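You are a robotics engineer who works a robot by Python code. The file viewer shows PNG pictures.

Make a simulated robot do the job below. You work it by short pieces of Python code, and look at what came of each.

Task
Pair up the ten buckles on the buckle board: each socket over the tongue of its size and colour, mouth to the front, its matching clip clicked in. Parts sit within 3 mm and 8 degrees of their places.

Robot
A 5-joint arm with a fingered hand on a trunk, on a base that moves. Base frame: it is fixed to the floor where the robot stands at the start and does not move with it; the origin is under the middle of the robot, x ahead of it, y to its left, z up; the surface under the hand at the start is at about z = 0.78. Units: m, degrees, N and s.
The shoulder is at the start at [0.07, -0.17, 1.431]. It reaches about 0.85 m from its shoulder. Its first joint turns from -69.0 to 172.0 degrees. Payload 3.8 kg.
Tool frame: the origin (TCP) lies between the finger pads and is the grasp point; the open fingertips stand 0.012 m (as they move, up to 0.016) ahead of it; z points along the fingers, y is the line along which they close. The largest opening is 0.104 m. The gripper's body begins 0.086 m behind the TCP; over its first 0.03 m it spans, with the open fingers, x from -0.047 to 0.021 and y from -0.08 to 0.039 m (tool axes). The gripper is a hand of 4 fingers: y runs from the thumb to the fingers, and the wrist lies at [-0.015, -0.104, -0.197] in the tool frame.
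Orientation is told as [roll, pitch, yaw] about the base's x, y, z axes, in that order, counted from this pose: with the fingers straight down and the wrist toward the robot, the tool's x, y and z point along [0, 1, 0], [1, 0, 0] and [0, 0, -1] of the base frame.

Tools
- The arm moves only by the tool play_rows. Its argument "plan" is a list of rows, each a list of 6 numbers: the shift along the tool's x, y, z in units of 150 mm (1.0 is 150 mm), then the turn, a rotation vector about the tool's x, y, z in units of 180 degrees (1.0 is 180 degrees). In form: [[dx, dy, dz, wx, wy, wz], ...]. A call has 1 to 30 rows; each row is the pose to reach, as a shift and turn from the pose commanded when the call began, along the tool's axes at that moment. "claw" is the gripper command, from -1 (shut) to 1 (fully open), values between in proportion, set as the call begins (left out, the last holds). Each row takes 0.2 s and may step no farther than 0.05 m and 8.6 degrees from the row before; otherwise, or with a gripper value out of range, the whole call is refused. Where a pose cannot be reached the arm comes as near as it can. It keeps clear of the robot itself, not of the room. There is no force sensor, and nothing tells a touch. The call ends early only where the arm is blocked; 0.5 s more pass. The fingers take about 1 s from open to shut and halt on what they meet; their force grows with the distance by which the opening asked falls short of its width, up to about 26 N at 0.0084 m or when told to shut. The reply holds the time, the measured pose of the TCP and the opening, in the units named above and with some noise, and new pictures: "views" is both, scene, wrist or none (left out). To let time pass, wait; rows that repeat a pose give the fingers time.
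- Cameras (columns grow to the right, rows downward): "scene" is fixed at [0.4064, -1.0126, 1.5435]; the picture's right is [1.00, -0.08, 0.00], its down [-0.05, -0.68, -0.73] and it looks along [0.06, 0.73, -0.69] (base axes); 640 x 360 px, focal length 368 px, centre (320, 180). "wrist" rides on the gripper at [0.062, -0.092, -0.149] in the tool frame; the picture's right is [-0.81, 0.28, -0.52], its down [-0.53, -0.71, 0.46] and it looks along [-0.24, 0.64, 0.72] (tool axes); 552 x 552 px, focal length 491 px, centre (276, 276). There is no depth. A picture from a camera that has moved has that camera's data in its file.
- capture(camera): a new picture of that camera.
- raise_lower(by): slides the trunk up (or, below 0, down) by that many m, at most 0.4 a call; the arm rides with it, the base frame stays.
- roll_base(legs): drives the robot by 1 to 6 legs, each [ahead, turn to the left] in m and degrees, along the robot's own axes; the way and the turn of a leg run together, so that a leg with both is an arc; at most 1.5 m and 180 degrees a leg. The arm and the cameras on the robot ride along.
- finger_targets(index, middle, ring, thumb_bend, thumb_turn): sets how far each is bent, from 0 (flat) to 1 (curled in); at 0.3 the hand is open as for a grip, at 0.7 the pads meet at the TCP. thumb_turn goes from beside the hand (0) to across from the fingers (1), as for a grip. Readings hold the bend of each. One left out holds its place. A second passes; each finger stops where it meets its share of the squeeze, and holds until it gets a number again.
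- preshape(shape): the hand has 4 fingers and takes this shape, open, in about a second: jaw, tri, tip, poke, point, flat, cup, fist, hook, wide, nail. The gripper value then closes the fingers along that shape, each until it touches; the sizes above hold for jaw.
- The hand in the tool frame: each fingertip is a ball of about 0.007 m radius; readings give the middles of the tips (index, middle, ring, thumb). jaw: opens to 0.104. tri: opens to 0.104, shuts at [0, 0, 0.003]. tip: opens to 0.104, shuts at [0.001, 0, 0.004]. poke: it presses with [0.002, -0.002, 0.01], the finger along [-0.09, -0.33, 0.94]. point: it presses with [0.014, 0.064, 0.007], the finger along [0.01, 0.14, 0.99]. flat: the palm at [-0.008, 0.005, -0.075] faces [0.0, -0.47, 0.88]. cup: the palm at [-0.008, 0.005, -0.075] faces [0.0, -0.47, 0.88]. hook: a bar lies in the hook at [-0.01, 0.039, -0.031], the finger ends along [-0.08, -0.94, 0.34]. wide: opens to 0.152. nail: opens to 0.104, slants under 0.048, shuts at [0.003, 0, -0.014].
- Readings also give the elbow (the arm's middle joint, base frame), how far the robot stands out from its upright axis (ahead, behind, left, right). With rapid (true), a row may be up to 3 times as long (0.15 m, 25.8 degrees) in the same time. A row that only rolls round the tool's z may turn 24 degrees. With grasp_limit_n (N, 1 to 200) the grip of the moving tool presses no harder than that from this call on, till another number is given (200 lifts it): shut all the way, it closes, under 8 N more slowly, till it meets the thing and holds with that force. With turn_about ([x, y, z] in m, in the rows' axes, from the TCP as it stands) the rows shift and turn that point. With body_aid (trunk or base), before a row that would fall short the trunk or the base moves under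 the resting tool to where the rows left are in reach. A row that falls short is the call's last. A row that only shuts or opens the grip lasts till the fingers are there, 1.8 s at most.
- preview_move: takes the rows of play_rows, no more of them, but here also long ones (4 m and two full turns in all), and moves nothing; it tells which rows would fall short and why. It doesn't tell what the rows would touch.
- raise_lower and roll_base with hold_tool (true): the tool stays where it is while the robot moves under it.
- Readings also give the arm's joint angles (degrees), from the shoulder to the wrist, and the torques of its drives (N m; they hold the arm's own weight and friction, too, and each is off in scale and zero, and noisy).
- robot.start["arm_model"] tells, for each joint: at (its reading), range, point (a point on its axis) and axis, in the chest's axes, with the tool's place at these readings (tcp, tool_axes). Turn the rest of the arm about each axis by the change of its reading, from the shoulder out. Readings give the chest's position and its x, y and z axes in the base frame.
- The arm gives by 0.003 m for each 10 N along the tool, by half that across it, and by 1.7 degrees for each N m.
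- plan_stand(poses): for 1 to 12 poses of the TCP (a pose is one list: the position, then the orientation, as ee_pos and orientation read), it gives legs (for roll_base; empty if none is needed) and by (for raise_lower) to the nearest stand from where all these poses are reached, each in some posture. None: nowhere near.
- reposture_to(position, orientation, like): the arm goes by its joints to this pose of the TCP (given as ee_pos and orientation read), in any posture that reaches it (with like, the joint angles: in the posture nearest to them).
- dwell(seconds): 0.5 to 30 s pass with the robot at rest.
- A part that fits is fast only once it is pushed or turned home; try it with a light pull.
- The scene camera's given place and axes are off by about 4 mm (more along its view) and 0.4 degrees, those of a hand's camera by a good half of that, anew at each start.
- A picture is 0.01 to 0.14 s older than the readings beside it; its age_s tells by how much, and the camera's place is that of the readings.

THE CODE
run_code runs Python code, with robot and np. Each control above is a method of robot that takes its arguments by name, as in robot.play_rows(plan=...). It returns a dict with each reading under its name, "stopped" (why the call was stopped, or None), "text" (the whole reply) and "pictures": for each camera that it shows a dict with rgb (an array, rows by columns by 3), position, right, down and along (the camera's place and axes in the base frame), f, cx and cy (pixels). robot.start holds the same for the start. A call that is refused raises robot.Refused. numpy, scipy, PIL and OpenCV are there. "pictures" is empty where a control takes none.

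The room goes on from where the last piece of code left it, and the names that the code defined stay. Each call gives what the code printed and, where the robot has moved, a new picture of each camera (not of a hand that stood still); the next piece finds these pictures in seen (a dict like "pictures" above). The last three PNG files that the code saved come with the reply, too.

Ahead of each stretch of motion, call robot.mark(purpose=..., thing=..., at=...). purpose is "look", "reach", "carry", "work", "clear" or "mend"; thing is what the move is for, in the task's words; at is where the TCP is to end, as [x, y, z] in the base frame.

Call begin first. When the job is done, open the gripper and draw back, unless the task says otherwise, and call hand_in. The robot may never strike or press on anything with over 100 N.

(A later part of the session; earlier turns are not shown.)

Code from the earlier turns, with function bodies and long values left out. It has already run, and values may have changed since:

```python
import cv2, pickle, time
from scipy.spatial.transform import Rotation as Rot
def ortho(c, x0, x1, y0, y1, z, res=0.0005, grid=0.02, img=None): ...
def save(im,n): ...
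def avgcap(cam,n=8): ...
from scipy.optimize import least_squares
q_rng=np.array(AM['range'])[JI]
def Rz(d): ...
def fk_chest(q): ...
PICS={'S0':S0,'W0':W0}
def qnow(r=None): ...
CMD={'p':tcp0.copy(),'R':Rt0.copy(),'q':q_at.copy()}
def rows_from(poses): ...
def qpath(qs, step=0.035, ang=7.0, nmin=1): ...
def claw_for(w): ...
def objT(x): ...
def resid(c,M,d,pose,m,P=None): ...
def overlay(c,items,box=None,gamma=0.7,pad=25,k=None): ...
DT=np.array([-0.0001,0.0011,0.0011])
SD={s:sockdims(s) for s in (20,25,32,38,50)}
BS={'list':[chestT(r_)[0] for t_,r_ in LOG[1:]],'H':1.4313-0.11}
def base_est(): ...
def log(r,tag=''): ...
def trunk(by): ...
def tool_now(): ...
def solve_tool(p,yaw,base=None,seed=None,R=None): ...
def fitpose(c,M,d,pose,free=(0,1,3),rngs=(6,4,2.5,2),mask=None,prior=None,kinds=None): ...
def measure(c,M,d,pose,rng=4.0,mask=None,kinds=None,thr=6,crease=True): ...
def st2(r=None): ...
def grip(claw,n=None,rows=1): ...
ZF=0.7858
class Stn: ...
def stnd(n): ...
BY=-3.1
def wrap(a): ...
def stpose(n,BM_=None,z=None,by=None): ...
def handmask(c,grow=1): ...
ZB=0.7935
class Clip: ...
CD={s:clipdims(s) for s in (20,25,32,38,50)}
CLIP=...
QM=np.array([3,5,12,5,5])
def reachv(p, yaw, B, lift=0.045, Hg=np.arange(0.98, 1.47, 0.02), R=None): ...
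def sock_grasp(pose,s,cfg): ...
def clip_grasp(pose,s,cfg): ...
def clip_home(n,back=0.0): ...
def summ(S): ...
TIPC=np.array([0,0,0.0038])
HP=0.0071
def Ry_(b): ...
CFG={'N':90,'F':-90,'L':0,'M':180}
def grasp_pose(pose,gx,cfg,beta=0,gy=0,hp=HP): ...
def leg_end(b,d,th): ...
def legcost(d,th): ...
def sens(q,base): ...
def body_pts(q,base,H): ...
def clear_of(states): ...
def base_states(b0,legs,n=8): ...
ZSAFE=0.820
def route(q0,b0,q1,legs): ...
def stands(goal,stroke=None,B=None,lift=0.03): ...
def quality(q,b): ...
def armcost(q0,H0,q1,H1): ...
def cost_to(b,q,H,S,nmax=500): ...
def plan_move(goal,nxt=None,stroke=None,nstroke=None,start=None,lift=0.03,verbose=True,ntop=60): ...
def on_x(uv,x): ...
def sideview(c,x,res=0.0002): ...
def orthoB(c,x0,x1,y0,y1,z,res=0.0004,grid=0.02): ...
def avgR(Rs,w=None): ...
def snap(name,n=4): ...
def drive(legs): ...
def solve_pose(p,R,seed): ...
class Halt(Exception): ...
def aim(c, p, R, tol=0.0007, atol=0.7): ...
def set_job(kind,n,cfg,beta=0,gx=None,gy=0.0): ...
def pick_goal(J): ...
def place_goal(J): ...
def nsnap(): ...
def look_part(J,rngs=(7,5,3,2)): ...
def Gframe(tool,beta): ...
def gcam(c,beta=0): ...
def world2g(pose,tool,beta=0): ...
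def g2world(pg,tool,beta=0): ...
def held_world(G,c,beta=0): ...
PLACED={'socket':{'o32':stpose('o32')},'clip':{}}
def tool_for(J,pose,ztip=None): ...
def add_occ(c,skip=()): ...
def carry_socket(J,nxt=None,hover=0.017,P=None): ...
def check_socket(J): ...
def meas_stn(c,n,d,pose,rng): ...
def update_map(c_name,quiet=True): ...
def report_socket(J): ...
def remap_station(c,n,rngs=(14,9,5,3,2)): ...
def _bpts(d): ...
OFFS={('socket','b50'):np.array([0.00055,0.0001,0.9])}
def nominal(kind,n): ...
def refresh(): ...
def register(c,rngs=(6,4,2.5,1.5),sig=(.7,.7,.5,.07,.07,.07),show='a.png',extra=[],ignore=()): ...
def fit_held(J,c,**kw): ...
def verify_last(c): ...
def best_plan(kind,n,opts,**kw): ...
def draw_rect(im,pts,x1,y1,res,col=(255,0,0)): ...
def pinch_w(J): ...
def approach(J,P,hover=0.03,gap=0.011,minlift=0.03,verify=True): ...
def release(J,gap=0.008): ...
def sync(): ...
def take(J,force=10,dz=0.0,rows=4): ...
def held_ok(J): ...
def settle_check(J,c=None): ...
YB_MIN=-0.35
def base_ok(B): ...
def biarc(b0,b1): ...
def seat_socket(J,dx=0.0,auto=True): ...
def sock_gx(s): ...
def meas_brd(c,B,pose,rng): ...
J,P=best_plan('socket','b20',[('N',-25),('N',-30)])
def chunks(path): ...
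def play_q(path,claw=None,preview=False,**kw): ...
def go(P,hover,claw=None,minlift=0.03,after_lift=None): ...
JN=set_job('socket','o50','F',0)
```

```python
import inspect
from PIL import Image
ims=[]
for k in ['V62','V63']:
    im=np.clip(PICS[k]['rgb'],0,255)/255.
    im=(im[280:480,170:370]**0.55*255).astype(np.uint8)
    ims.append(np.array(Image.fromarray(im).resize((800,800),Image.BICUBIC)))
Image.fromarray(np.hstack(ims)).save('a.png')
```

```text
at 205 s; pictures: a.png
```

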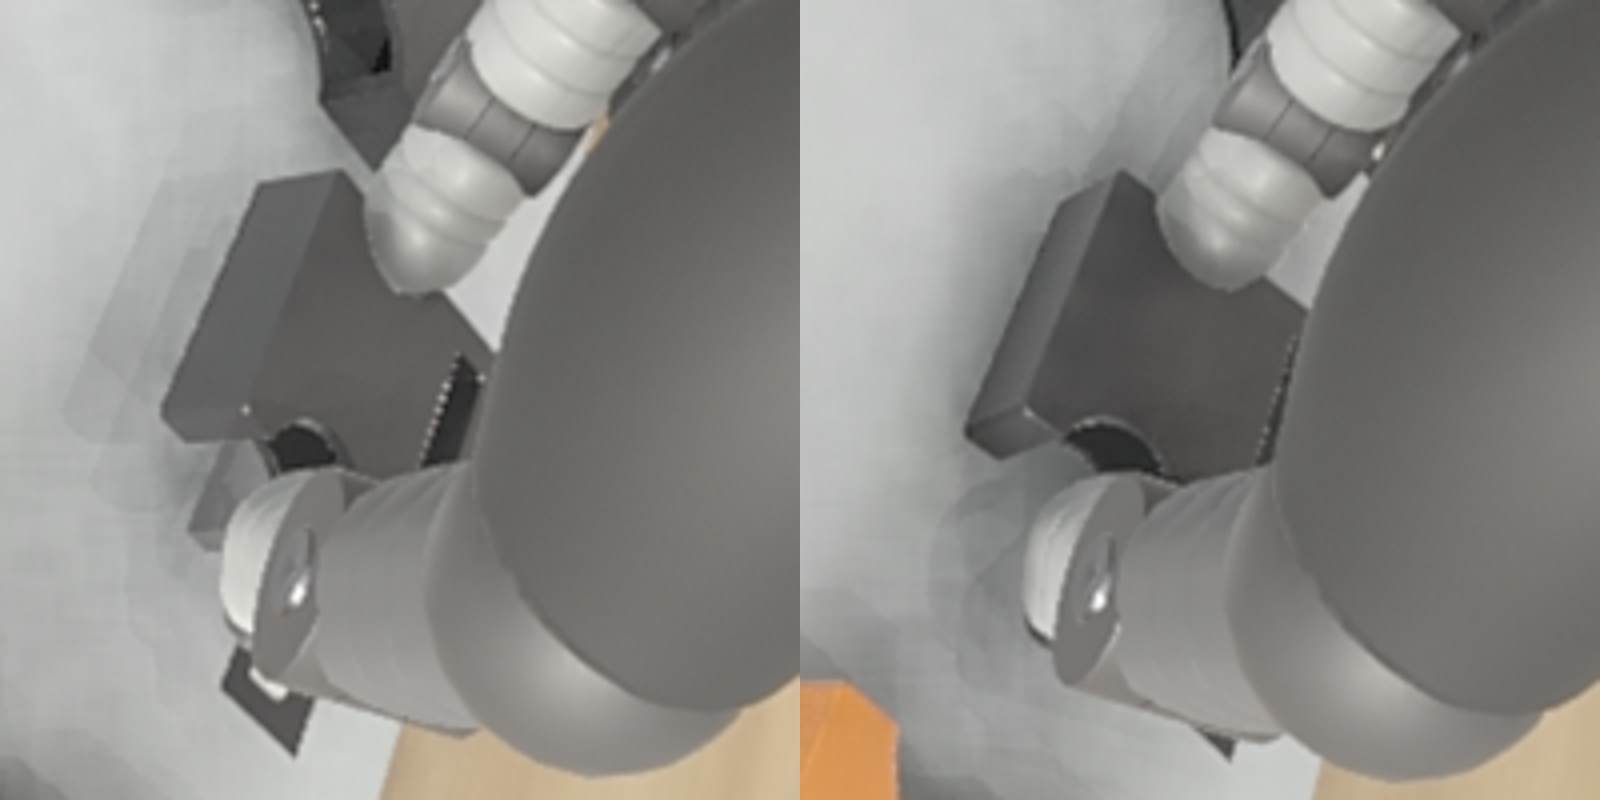

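```python
print(stnd('b20'), stpose('b20'))
ims=[]
for k in ['V60','V61','V62','V63']:
    im=np.clip(PICS[k]['rgb'],0,255)/255.
    im=(im[280:480,170:370]**0.55*255).astype(np.uint8)
    ims.append(np.array(Image.fromarray(im).resize((600,600),Image.BICUBIC)))
    print(k,PICS[k]['st']['clock'],PICS[k]['st']['ee_pos'],PICS[k]['st']['gripper_width'])
Image.fromarray(np.vstack([np.hstack(ims[:2]),np.hstack(ims[2:])])).save('a.png')
```

```text
{'lw': np.float64(0.03955792364749302), 'lh': np.float64(0.014657055663319077), 'lo': np.float64(0.01815742483031502), 't': 0.004, 'dl': np.float64(-0.0007433836566314242), 'Ht': 0.008, 'len': np.float64(0.019256616343368577)} [ 0.5682 -0.2101  0.7938 -3.2604]
V60 193.4 [0.3762, 0.2342, 0.8261] 0.0368
V61 196.4 [0.3794, 0.233, 0.7964] 0.0243
V62 203.4 [0.5545, -0.2107, 0.8214] 0.024
V63 204.9 [0.5534, -0.2095, 0.8055] 0.0239
at 205 s; pictures: a.png
```

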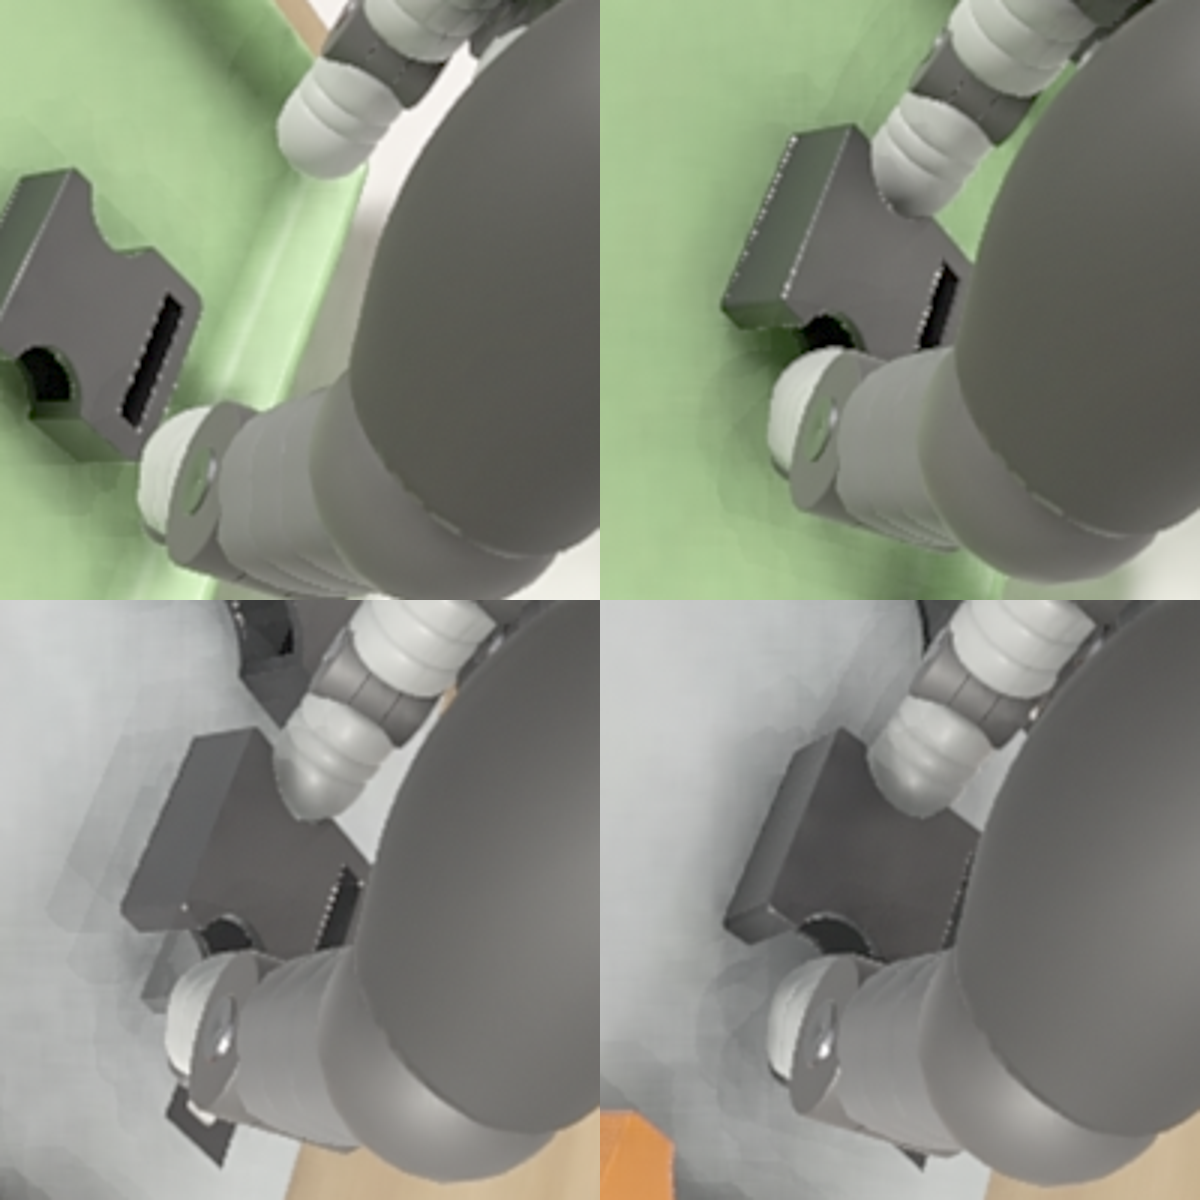

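```python
print(SD[20]); print(J['d'])
c=PICS['V63']; gc=gcam(c,J['beta'])
best=[]
for ry in (-10,-15,-20,-25):
    G0=J['G_pick'].copy(); G0[5]=ry
    # rotate about the pinch line
    t,R=objT(J['G_pick']); piv=np.array([J['gx'],0,0.007]); pw=t+R@piv
    t2,R2=objT(G0); G0[:3]=pw-R2@piv
    G,m=fitpose(gc,J['M'],J['d'],G0,free=(0,1,2,3,4,5),rngs=(5,3,2),prior=[4,4,2,5,3,10])
    hw,Rw=held_world(G,c,J['beta'])
    print(ry,np.round(G[:3]*1000,1),np.round(G[3:],1),'rms %.2f n %d'%(m['rms'],m['n']),np.round(Rz(-BY)@(hw[:3]-stpose('b20')[:3])*1000,2))
    best.append((m['rms']-m['n']*0.01,G,m))
best.sort(key=lambda a:a[0]); _,G,m=best[0]
im1=overlay(gc,[(J['M'],J['d'],G,m)],box=(190,300,330,460),k=5,gamma=0.55)
c2=PICS['V62']
G2,m2=fitpose(gcam(c2,J['beta']),J['M'],J['d'],J['G_pick'],free=(0,1,2,3,4,5),rngs=(5,3,2),prior=[4,4,0.5,5,1.2,2.5]); print(np.round(G2[:3]*1000,1),np.round(G2[3:],1),m2['rms'],m2['n'])
t,R=g2world(G2,c2['toolfit'],J['beta'])
im2=overlay(c2,[(J['M'],J['d'],(t,R),None),(Stn,stnd('b20'),stpose('b20'),None)],box=(190,300,330,480),k=5,gamma=0.55)
save(im1,'a.png'); save(im2,'b.png')
```

```text
{'W': np.float64(0.02763794914324493), 'Lf': np.float64(0.027529151831100038), 'Lr': np.float64(0.006067757663814341), 'H': np.float64(0.009788404379980185), 'sw': 0.0047, 'sl': np.float64(0.019735940489044503), 'xn': np.float64(0.012148246570804787), 'nl': np.float64(0.006890281539916384), 'nd': np.float64(0.004888054781135643)}
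{'W': np.float64(0.02763794914324493), 'Lf': np.float64(0.027529151831100038), 'Lr': np.float64(0.006067757663814341), 'H': np.float64(0.009788404379980185), 'sw': 0.0047, 'sl': np.float64(0.019735940489044503), 'xn': np.float64(0.012148246570804787), 'nl': np.float64(0.006890281539916384), 'nd': np.float64(0.004888054781135643)}
-10 [15.2  1.1 -5.2] [ -0.2   0.8 -16.3] rms 0.31 n 50 [1.78 1.07 6.29]
-15 [15.1  0.9 -4.9] [ -0.3   0.8 -16.4] rms 0.30 n 50 [1.61 0.88 6.52]
-20 [14.9  0.8 -3.8] [ -0.7   2.9 -19.4] rms 0.55 n 41 [1.5  0.8  7.64]
-25 [16.2  1.7 -4.6] [ -1.2  -1.9 -23.5] rms 0.46 n 42 [2.76 1.71 6.83]
[ 13.1   0.  -10.2] [-1.   0.6 -0.6] 0.2829083224106016 55
at 205 s; pictures: a.png, b.png
```

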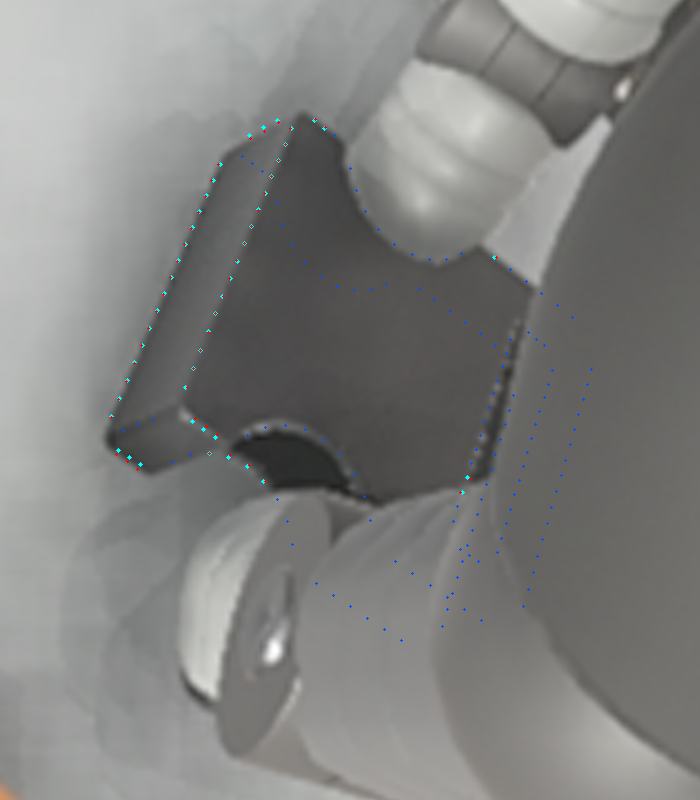

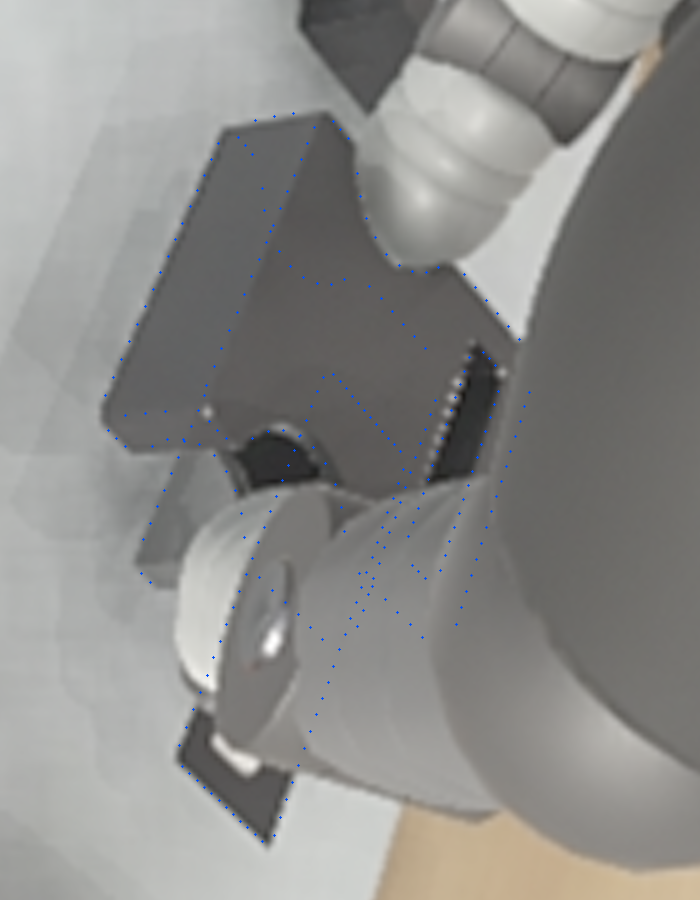

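```python
c=PICS['V63']; c2=PICS['V62']
for nm,G_ in [('pick',J['G_pick']),('hover',G2)]:
    for cc,nn in [(c2,'hover tool'),(c,'bottom tool')]:
        hw,_=held_world(G_,cc,J['beta']); print(nm,nn,np.round(Rz(-BY)@(hw[:3]-stpose('b20')[:3])*1000,2),'%.2f'%wrap(hw[3]-BY))
# fit in the board frame with the nose's lower edge held on the board
d=J['d']; mask=handmask(c)
def mk(x):
    R=Rz(BY+x[2])@Rot.from_rotvec(np.radians([x[4],x[3],0])).as_matrix()
    nose=stpose('b20')[:3]+Rz(BY)@np.array([-d['Lf']+x[0]/1000,x[1]/1000,0.0])
    t=nose-R@np.array([-d['Lf'],0,0]); return np.r_[t,BY+x[2],x[4],x[3]]
x=np.array([1,0,0,-16.,0])
for rng in (5,3,2,2):
    m=measure(c,J['M'],d,mk(x),rng=rng,mask=mask)
    sol=least_squares(lambda x:np.r_[resid(c,J['M'],d,mk(x),m)/0.5,x[4]/1.0],x,loss='soft_l1'); x=sol.x
e=resid(c,J['M'],d,mk(x),m); print('nose dx,dy,yaw,pitch,roll',np.round(x,2),'rms',np.sqrt(np.mean(e**2)),len(e),np.round(np.sqrt(np.diag(np.linalg.inv(sol.jac.T@sol.jac))),2))
print('slot centre',np.round(Rz(-BY)@(mk(x)[:3]-stpose('b20')[:3])*1000,2))
print(OFFS)
```

```text
pick hover tool [ 0.67  0.56 17.78] 0.13
pick bottom tool [0.14 0.56 0.8 ] -1.16
hover hover tool [ 0.21  0.01 18.23] 1.21
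hover bottom tool [-0.32  0.02  1.25] -0.08
nose dx,dy,yaw,pitch,roll [  1.65  -0.47   0.09 -16.93   0.11] rms 0.31478968283613185 49 [0.1  0.13 0.62 0.8  0.65]
slot centre [ 0.46 -0.44  8.02]
{('socket', 'b50'): array([0.0006, 0.0001, 0.9   ]), ('socket', 'o25'): array([ 0.0004, -0.0003,  0.1444]), ('socket', 'b38'): array([-0.    ,  0.0002, -0.0878]), ('socket', 'b25'): array([ 0.0009, -0.0001,  0.8698]), ('socket', 'o20'): array([ 0.0004, -0.0003, -1.1041]), ('socket', 'o38'): array([-0.0003, -0.0002,  0.0416])}
at 205 s; pictures: none, as the robot has not moved
```

```python
p=tool_now()[0]; robot.mark(purpose='carry',thing=J['name'],at=[float(x) for x in p])
r=grip(claw_for(pinch_w(J)+0.007)); st2()
c=nsnap(); register(c,show=None,ignore=('b20',))
im=np.clip(c['rgb'],0,255)/255.; im=(im[280:480,170:370]**0.55*255).astype(np.uint8)
Image.fromarray(im).resize((900,900),Image.BICUBIC).save('a.png')
```

```text
z cmd 0.8042 ee [0.5526, -0.2108, 0.804] [-25.0, -0.1, 87.7] w 0.0362 tips [0.0003, 0.0247, 0.0044] [-0.0008, -0.0241, 0.0028] tq [ 5.21 10.87  0.57  0.28  0.04] dq [ 0.1  -0.17  0.01  0.17 -0.14]
register dv [ 1.28 -0.24 -0.09 -0.01 -0.01 -0.01] sd [0.06 0.16 0.15] rms 0.20 {'b38': 3, 'o20': 61, 'o32': 42, 'b20': 5, 'B': 17, 'sb50': 55, 'so25': 85, 'so38': 38}
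at 206 s; pictures: scene, wrist, a.png
```

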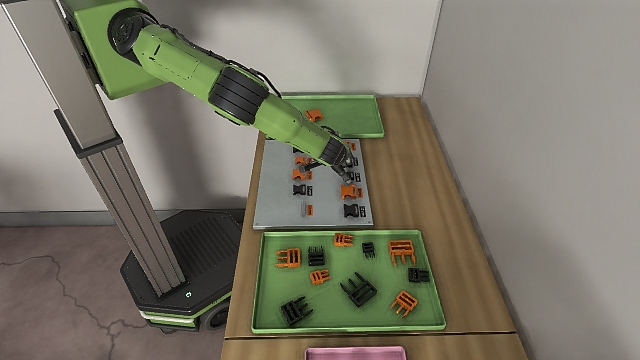

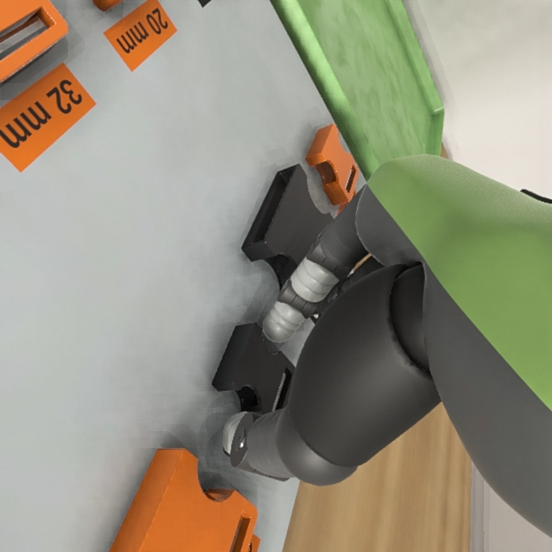

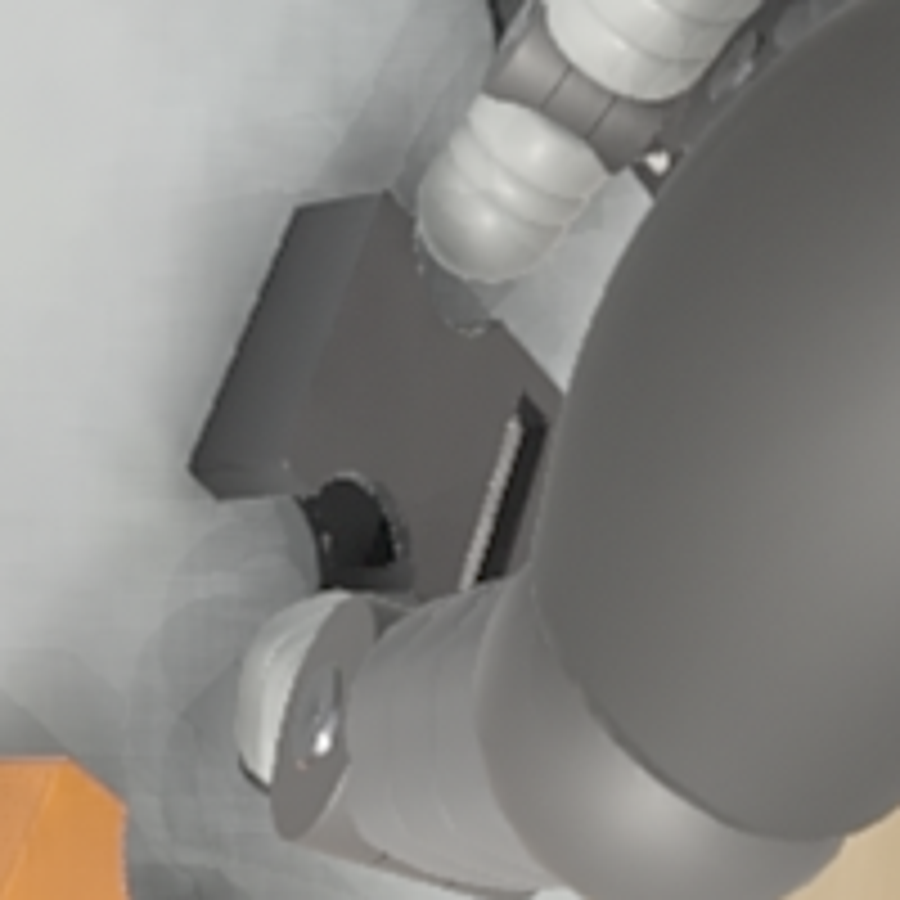

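```python
PLACED['socket']['b20']=nominal('socket','b20'); J['db'].pop('b20',None); JP=J
settle_check(J)
```

```text
register dv [ 1.28 -0.24 -0.09 -0.01 -0.02 -0.01] sd [0.05 0.16 0.15] rms 0.19 {'b38': 3, 'o20': 62, 'o32': 44, 'B': 17, 'sb50': 55, 'so25': 84, 'so38': 38}
flat fit off [0.16 0.02 0.  ] deg 1.1 rms 0.40 n 58
free fit off [ 0.64  0.61 -0.49] [ 1.5  0.7 -0.1] rms 0.35
at 206 s; pictures: b.png
```

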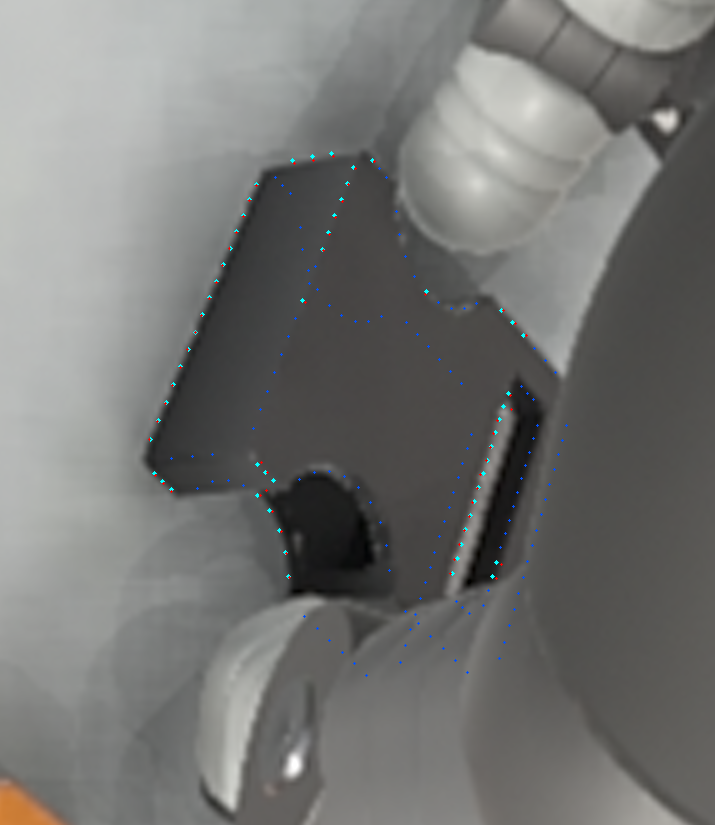

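```python
J,P=best_plan('socket','o50',[('F',0),('F',10),('F',-10),('N',0),('N',-20),('N',20)])
print(J['cfg'],J['beta'])
```

```text
F 0 total 10.0 | legs [[0.06, 25.0]] base [-0.04 -0.01 59.49] q [-54. 108. 103.  15.  69.] H 1.19/1.23 wall 0.235 base | legs [[0.0, -37.5]] q [-12.  33.  94. -99. 118.] H 1.36/1.38
F 10 total 10.9 | legs [[0.04, 30.0]] base [-0.05 -0.02 64.49] q [-57. 106.  92.  30.  76.] H 1.20/1.24 wall 0.252 base | legs [[0.0, -42.5]] q [ -17.   37.  108. -101.  127.] H 1.30/1.34
F -10 total 10.3 | legs [[0.03, 27.5]] base [-0.06 -0.03 61.99] q [-52. 103. 105.   4.  61.] H 1.20/1.24 wall 0.231 base | legs [[0.0, -37.5]] q [  -2.   30.   80. -102.  109.] H 1.37/1.41
N 0 no pick
N -20 no pick
N 20 total 18.8 | legs [[-0.0, 27.5], [-0.21, 36.95]] base [-0.12 -0.26 98.95] q [ 25.  39.  28. -84. 152.] H 1.34/1.39 wall 0.288 arm | legs [[-0.08, -12.5]] q [-63.  56.  59.  51.  66.] H 1.35/1.45
F 0
at 206 s; pictures: none, as the robot has not moved
```

```python
p=tool_now()[0]; robot.mark(purpose='clear',thing=JP['name'],at=[float(p[0]),float(p[1]),float(p[2]+0.04)])
c=approach(J,P)
```

```text
register dv [ 0.22 -0.35  0.95 -0.01 -0.04  0.02] sd [0.09 0.09 0.1 ] rms 0.15 {'b38': 54, 'o20': 58, 'o32': 17, 'o25': 42, 'b50': 32, 'b20': 46, 'o38': 8, 'B': 39, 'sb50': 83, 'so25': 95, 'so20': 39, 'so38': 46}
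CHECK black 20 mm socket off mm [0.28 0.11 0.  ] deg 1.1 rms 0.46 n 107
base [-0.0381 -0.0098 59.3291] miss [ 0.0005  0.0002 -0.1638]
z cmd 0.8267 ee [0.4766, 0.1364, 0.8269] [0.0, 0.0, 107.6] w 0.0664 tips [0.0, 0.0415, 0.0043] [0.0003, -0.043, 0.0025] tq [ 6.64  8.27  1.12  0.34 -0.01] dq [-0.04  0.23  0.09  0.01  0.12]
fit [  0.4597   0.1325   0.7858 197.4928] moved mm [0.5725 0.496 ] deg 0.1 rms 0.22 n 98 [0.0432 0.0587 0.1388]
at 212 s; pictures: scene, wrist, c.png, a.png
```

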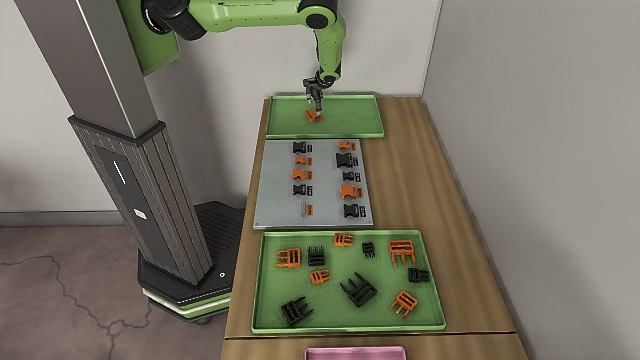

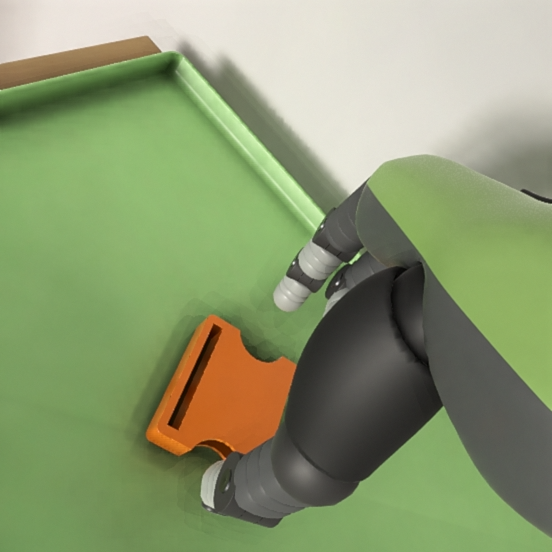

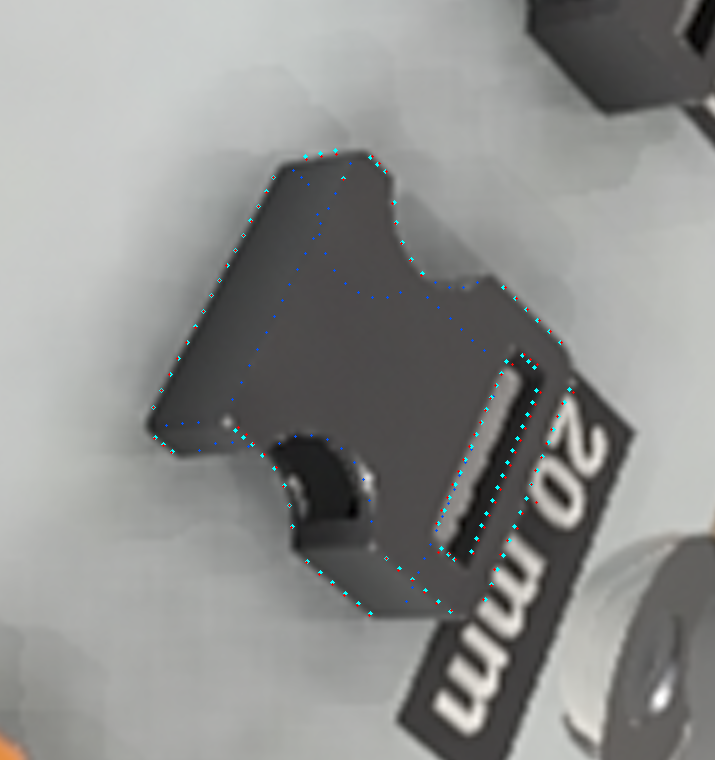

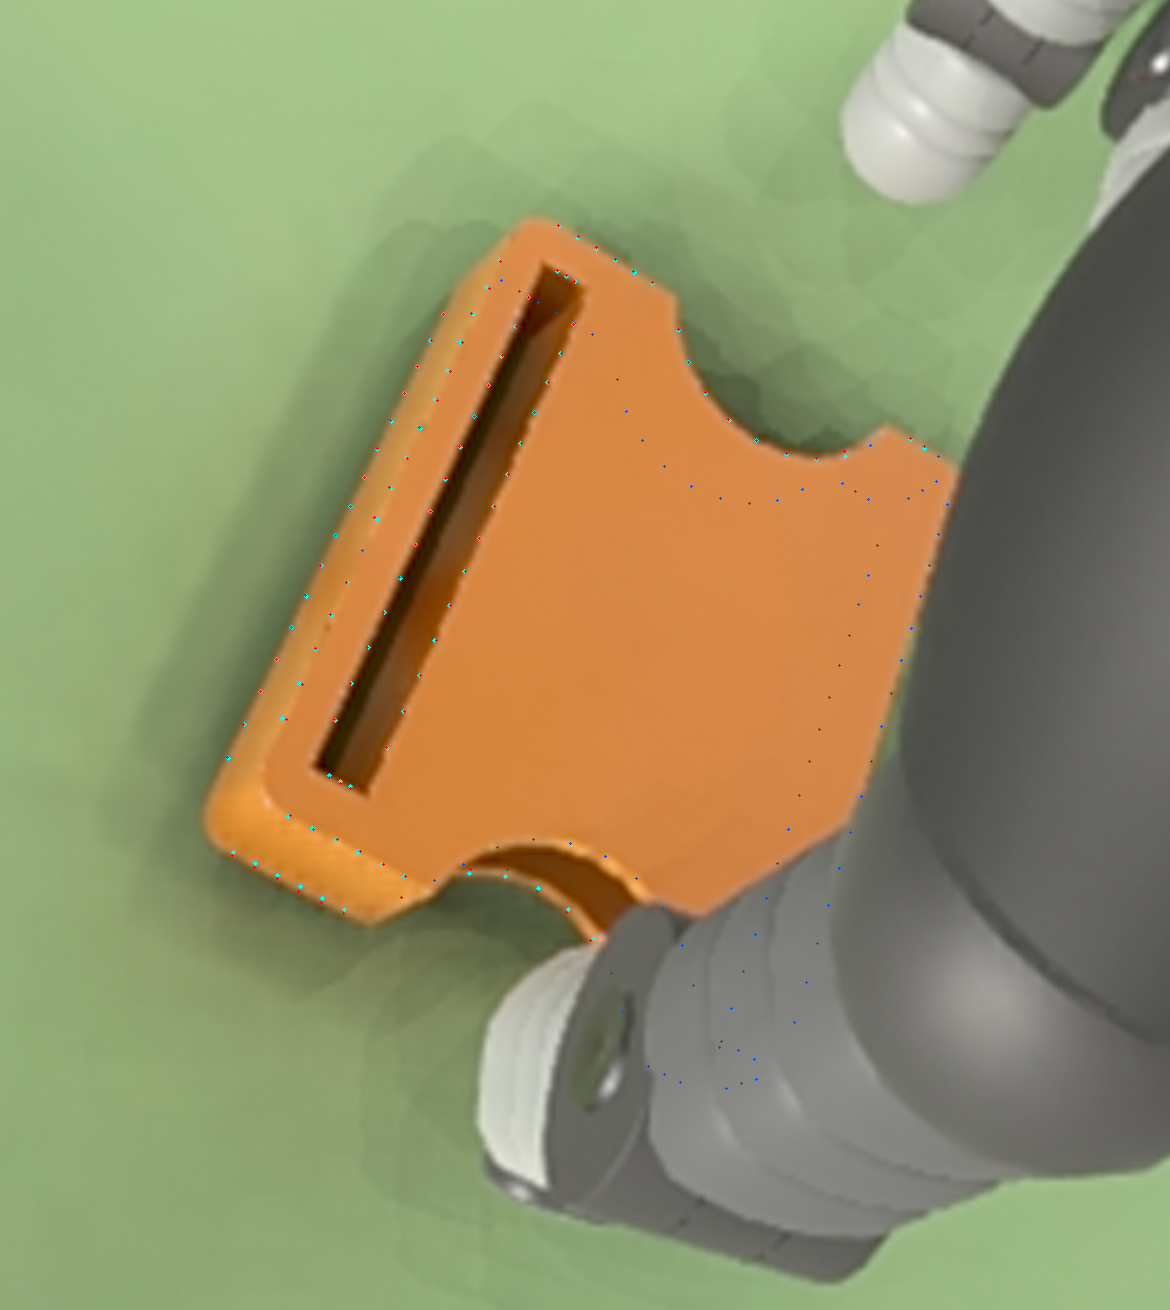

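```python
take(J,force=14)
print(held_ok(J))
```

```text
aim: shift mm [  0.5079   1.0198 -29.7958] yaw -0.02 tilt [ 0.0553 -0.0388]
z cmd 0.7969 ee [0.4776, 0.1379, 0.7977] [0.0, 0.1, 107.6] w 0.0664 tips [0.0, 0.0415, 0.0043] [0.0003, -0.043, 0.0025] tq [ 6.38  7.87  0.88  0.31 -0.01] dq [0.05 0.36 0.03 0.05 0.2 ]
z cmd 0.7969 ee [0.4779, 0.1375, 0.7973] [0.0, 0.1, 107.5] w 0.0515 tips [0.0018, 0.0318, 0.0036] [-0.0002, -0.0348, 0.0023] tq [6.49 8.91 0.96 0.26 0.05] dq [-0.05  0.26  0.03  0.05  0.2 ]
expected [-18.7   0.  -11.3] [-179.9   -0.1    0. ]
held mm [-18.8  -1.6 -11. ] deg [-179.6   -0.2    0.4] rms 0.20 n 89 [0.17 0.27 0.4  0.18 0.33 0.6 ]
True
at 216 s; pictures: scene, wrist, b.png
```

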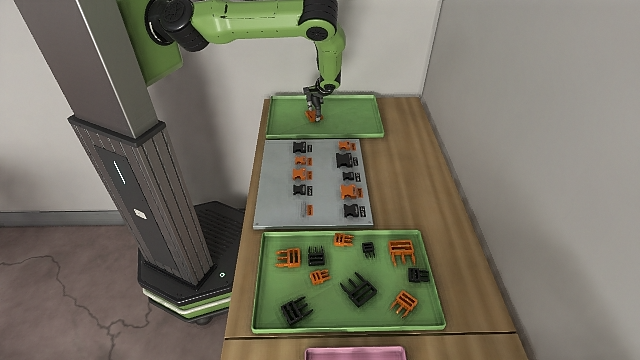

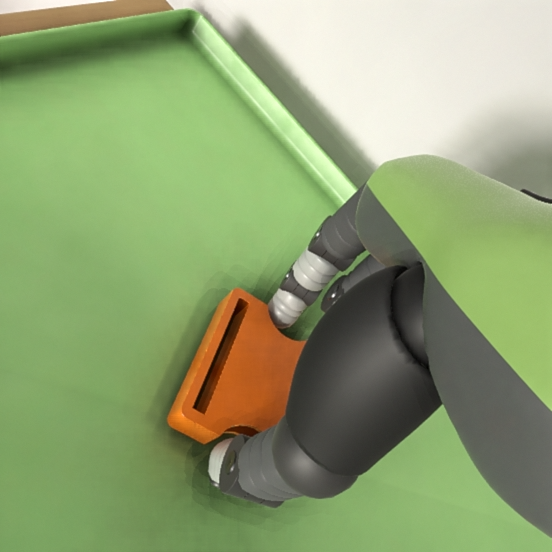

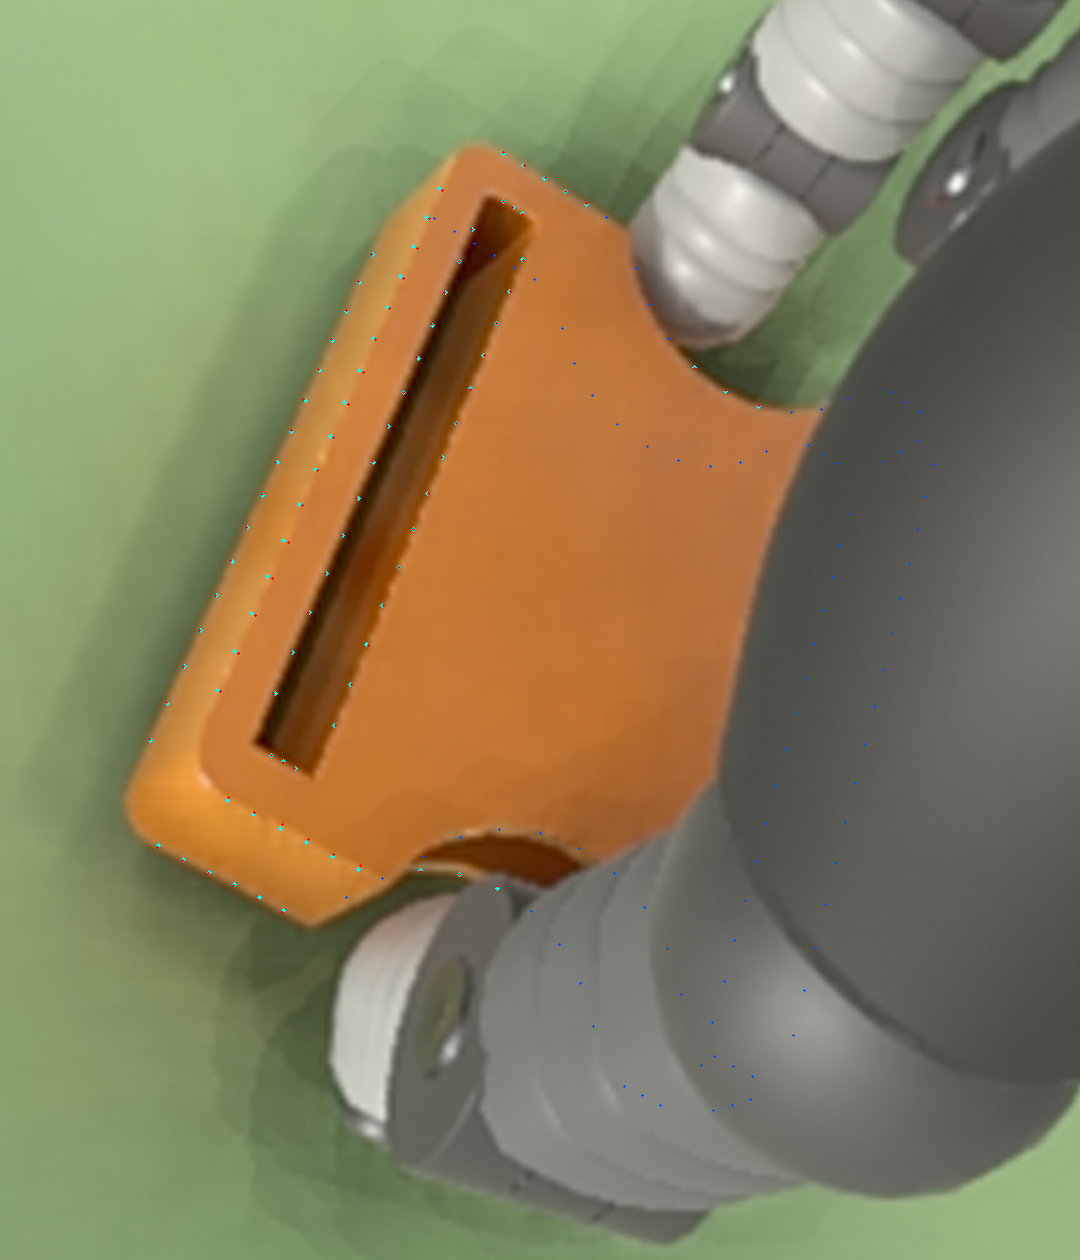

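```python
sc,_=avgcap('scene',6)
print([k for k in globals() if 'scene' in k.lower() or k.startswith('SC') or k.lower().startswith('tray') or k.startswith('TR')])
print(list(PICS.keys()))
print(CFG, QM, q_rng, YB_MIN, ZSAFE, TIPC, DT)
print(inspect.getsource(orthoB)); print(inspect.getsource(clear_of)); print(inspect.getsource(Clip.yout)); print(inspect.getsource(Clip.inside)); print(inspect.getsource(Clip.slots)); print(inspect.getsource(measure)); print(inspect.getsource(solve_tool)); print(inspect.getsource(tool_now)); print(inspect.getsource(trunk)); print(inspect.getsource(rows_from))
```

```text
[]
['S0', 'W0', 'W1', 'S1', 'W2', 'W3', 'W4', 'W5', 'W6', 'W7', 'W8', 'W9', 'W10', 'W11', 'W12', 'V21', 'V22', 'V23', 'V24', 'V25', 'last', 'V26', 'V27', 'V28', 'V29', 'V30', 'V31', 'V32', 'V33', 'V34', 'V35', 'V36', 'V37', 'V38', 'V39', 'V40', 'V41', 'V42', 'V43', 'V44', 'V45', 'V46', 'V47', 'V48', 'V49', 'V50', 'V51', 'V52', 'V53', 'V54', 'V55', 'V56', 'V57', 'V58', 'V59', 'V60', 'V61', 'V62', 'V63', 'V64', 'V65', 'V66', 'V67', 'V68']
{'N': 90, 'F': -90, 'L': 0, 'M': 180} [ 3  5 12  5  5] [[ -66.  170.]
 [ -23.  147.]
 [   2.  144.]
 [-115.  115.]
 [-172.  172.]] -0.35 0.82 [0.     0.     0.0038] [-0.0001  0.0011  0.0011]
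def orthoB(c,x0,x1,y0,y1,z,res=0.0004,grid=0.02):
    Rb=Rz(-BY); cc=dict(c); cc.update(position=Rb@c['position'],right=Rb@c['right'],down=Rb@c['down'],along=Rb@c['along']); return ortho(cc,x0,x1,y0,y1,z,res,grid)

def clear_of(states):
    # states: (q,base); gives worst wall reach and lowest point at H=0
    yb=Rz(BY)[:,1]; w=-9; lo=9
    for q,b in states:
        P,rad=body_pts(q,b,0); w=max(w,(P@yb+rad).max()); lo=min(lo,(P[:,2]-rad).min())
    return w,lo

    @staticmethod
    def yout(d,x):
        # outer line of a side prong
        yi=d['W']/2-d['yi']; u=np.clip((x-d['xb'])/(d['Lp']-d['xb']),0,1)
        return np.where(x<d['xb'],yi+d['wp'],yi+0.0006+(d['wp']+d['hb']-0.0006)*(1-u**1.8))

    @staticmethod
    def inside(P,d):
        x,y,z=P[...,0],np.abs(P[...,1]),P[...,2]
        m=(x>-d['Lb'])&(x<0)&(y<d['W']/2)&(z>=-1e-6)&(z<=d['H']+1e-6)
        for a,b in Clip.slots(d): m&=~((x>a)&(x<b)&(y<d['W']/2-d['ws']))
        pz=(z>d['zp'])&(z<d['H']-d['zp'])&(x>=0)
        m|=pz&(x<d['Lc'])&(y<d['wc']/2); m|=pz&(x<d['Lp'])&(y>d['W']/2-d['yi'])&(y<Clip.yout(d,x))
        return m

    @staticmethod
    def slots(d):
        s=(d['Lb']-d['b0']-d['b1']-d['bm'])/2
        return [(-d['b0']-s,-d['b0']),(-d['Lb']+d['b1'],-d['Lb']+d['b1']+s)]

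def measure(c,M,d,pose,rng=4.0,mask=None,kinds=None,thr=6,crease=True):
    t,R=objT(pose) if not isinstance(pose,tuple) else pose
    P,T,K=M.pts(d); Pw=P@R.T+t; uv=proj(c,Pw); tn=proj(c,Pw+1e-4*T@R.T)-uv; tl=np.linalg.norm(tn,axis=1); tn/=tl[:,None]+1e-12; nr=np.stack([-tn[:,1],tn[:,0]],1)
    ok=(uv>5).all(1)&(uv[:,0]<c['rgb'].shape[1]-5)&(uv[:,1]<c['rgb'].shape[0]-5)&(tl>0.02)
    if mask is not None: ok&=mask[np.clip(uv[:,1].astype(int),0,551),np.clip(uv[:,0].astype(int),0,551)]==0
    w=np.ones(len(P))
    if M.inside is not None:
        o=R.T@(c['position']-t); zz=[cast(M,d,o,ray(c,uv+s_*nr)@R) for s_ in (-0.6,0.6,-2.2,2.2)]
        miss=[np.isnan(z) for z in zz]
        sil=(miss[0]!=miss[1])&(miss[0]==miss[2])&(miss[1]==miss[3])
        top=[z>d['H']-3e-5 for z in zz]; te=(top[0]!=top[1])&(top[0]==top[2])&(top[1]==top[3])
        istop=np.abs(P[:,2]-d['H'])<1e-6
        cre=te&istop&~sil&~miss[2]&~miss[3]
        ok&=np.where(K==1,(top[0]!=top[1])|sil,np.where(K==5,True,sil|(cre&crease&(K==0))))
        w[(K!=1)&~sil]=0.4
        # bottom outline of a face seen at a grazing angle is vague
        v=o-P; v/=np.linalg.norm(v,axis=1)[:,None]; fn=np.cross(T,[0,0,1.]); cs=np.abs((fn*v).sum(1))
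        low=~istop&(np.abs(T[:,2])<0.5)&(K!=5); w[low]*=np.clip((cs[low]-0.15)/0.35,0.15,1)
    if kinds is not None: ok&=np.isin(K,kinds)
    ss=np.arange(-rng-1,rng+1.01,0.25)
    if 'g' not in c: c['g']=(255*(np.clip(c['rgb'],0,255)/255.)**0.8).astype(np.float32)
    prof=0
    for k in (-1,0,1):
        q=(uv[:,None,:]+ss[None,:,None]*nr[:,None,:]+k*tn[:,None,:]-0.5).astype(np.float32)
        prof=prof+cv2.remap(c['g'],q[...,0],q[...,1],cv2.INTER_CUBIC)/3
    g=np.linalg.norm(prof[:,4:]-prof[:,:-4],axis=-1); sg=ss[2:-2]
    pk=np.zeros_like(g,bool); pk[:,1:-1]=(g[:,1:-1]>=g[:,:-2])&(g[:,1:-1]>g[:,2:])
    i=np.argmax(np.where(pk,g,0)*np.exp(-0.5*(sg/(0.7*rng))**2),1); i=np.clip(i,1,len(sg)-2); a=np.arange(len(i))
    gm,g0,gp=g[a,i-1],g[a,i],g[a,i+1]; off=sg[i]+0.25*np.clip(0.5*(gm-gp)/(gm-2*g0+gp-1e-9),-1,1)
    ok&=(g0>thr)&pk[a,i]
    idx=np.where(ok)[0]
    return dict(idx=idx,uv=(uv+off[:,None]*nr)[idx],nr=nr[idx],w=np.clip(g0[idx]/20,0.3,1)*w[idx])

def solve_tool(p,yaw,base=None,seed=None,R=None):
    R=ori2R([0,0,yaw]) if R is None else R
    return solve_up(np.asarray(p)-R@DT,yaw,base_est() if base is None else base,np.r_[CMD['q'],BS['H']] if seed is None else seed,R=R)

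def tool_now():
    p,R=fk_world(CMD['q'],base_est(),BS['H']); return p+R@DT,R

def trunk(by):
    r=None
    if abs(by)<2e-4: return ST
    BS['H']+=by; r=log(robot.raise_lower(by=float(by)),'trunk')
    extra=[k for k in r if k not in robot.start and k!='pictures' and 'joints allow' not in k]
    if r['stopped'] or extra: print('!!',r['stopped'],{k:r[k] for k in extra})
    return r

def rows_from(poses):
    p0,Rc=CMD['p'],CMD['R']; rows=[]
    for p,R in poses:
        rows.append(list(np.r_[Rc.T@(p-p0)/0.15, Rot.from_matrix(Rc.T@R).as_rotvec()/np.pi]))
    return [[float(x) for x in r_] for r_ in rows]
at 216 s; pictures: none, as the robot has not moved
```

```python
S1=PICS['S1']; print({k:S1[k] for k in ('position','right','down','along')}); print({k:sc[k] for k in ('position','right','down','along')})
def scene_pic(n=6):
    s_,_=avgcap('scene',n)
    for k in ('position','right','down','along'): s_[k]=S1[k]
    return s_
def draw_tray(sc):
    x0,x1,y0,y1,res=0.28,0.75,-0.72,-0.38,0.0004
    im=ortho(sc,x0,x1,y0,y1,ZF+0.008,res=res,grid=0.02)
    f=lambda p:(int(round((y1-p[1])/res)),int(round((x1-p[0])/res)))
    for n,po in CLIP.items():
        d=CD[int(n[1:])]; t,R=objT(po)
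        for p in Clip.pts(d)[0]@R.T+t: cv2.circle(im,f(p),1,(0,80,255),-1)
        for s_ in (1,-1): cv2.circle(im,f(t+R@[-d['Lb']/2,s_*(d['W']/2+0.004+0.007),0]),int(0.007/res),(255,255,255),1)
        cv2.putText(im,n,f(t),0,0.7,(255,0,255),2)
    return im
save(draw_tray(scene_pic()),'a.png')
```

```text
{'position': array([ 0.4064, -1.0126,  1.5435]), 'right': array([ 0.9971, -0.0763,  0.    ]), 'down': array([-0.0523, -0.6842, -0.7274]), 'along': array([ 0.0555,  0.7253, -0.6862])}
{'position': array([ 0.4064, -1.0126,  1.5435]), 'right': array([ 0.9971, -0.0763,  0.    ]), 'down': array([-0.0523, -0.6842, -0.7274]), 'along': array([ 0.0555,  0.7253, -0.6862])}
at 216 s; pictures: a.png
```

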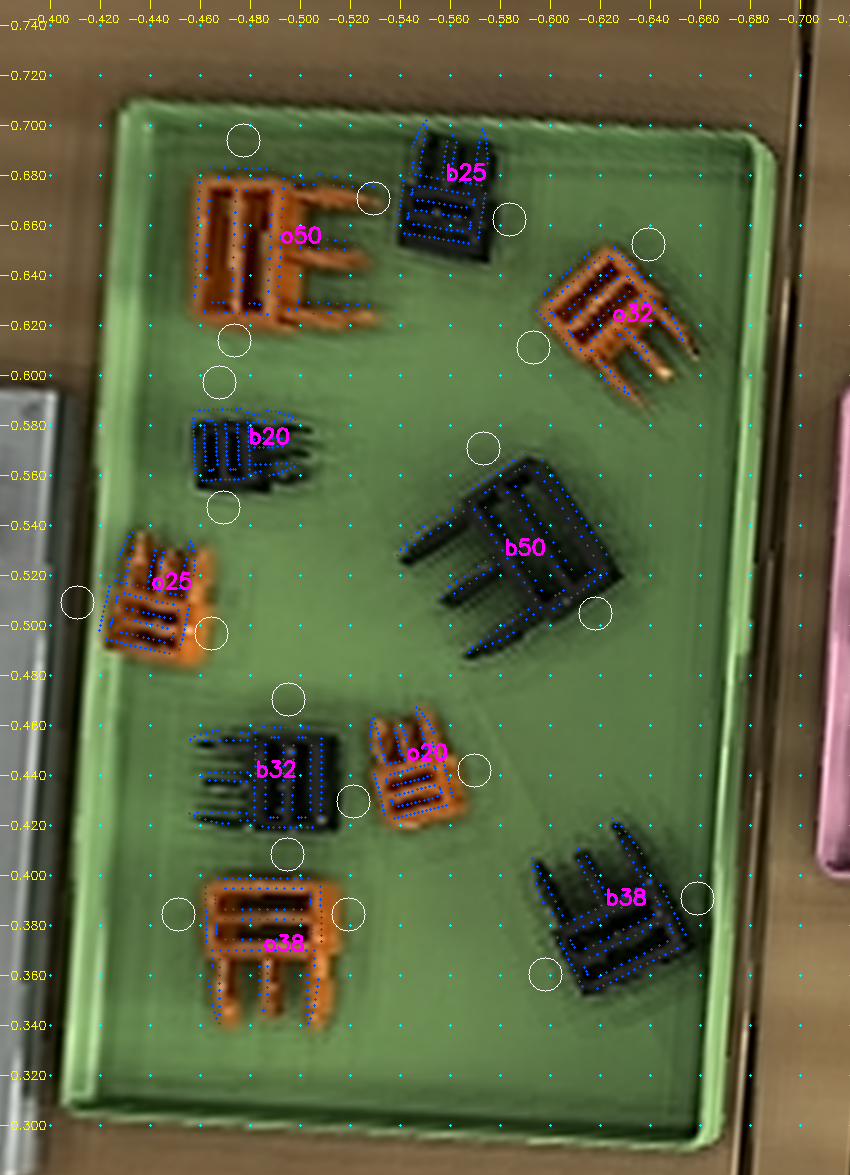

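```python
import time
t0=time.time()
goal=tool_for(J,stpose(J['n']),ZB+HP+0.0003); Pc=plan_move(goal)
def clip_opts(n,opts,start=None,verbose=True,**kw):
    R_=[]
    for cfg,b in opts:
        Jx=set_job('clip',n,cfg,b,**kw); stroke=Rz(BY)@[Jx['d']['Lp']+0.006,0,0]
        Px=plan_move(pick_goal(Jx),place_goal(Jx),nstroke=stroke,start=start,verbose=False)
        if Px is None:
            if verbose: print(n,cfg,b,'no pick')
            continue
        P2=plan_move(place_goal(Jx),stroke=stroke,start=(Px['base'],Px['q'],Px['H']),verbose=False)
        if P2 is None:
            if verbose: print(n,cfg,b,'no place')
            continue
        tot=Px['c']+quality(Px['q'],Px['base'])+P2['cost']+abs(b)*0.05
        if verbose: print(n,cfg,b,'total %.1f'%tot,'| legs',np.round(Px['legs'],2).tolist(),'base',np.round(Px['base'],2),'q',np.round(Px['q']),'H %.2f/%.2f'%(Px['H'],Px['Hc']),Px['order'],'| legs',np.round(P2['legs'],2).tolist(),'base',np.round(P2['base'],2),'q',np.round(P2['q']),'H %.2f/%.2f'%(P2['H'],P2['Hc']))
        R_.append((tot,Jx,Px,P2))
    return sorted(R_,key=lambda t:t[0])
st0=(Pc['base'],Pc['q'],Pc['H'])
np.set_printoptions(linewidth=200)
for n in ['o38','b38','b50','b20','o32']:
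    clip_opts(n,[('N',0),('F',0)],start=st0); 
print(time.time()-t0)
```

```text
cost 7.1 (6.7) legs [[0.0, -37.5]] base [-0.0378 -0.0102 21.8184] q [-12.2  33.1  94.  -98.8 117.7] H 1.356 Hc 1.384 base wall 0.236 sens [array([-0.263, -1.391]), np.float64(-0.002), np.float64(6.342)]
o38 N 0 no place
o38 F 0 total 19.6 | legs [[-0.01, 45.0], [-0.34, 0.01]] base [-0.18 -0.33 66.83] q [-62.  65.  58.  47.  45.] H 1.32/1.44 base | legs [[0.26, -25.0]] base [-0.03 -0.13 41.83] q [  -3.   27.   78. -101.  130.] H 1.39/1.47
b38 N 0 total 30.6 | legs [[-0.82, -2.5], [0.74, -22.23]] base [-0.08 -0.19 -2.91] q [-63. 140.  58.  87.  29.] H 1.04/1.38 base | legs [[-0.06, 50.0]] base [-0.13 -0.21 47.09] q [-39. 131. 125.  -4. 102.] H 1.07/1.13
b38 F 0 total 12.0 | legs [[-0.12, -20.0]] base [-0.15 -0.03  1.82] q [ 38.  35.  19. -35.  49.] H 1.34/1.41 base | legs [[-0.03, 52.5]] base [-0.18 -0.05 54.32] q [   6.   23.   64. -100.  139.] H 1.42/1.46
b50 N 0 no pick
b50 F 0 no place
b20 N 0 no place
b20 F 0 no pick
o32 N 0 total 21.6 | legs [[-0.54, 0.0], [0.52, -18.5]] base [-0.04 -0.1   3.32] q [ 52.  31.  25. -49.  31.] H 1.22/1.39 base | legs [[0.0, 30.0]] base [-0.04 -0.1  33.32] q [-62.  96. 123.  -4.  50.] H 1.24/1.27
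o32 F 0 no pick
78.16159105300903
at 216 s; pictures: none, as the robot has not moved
```

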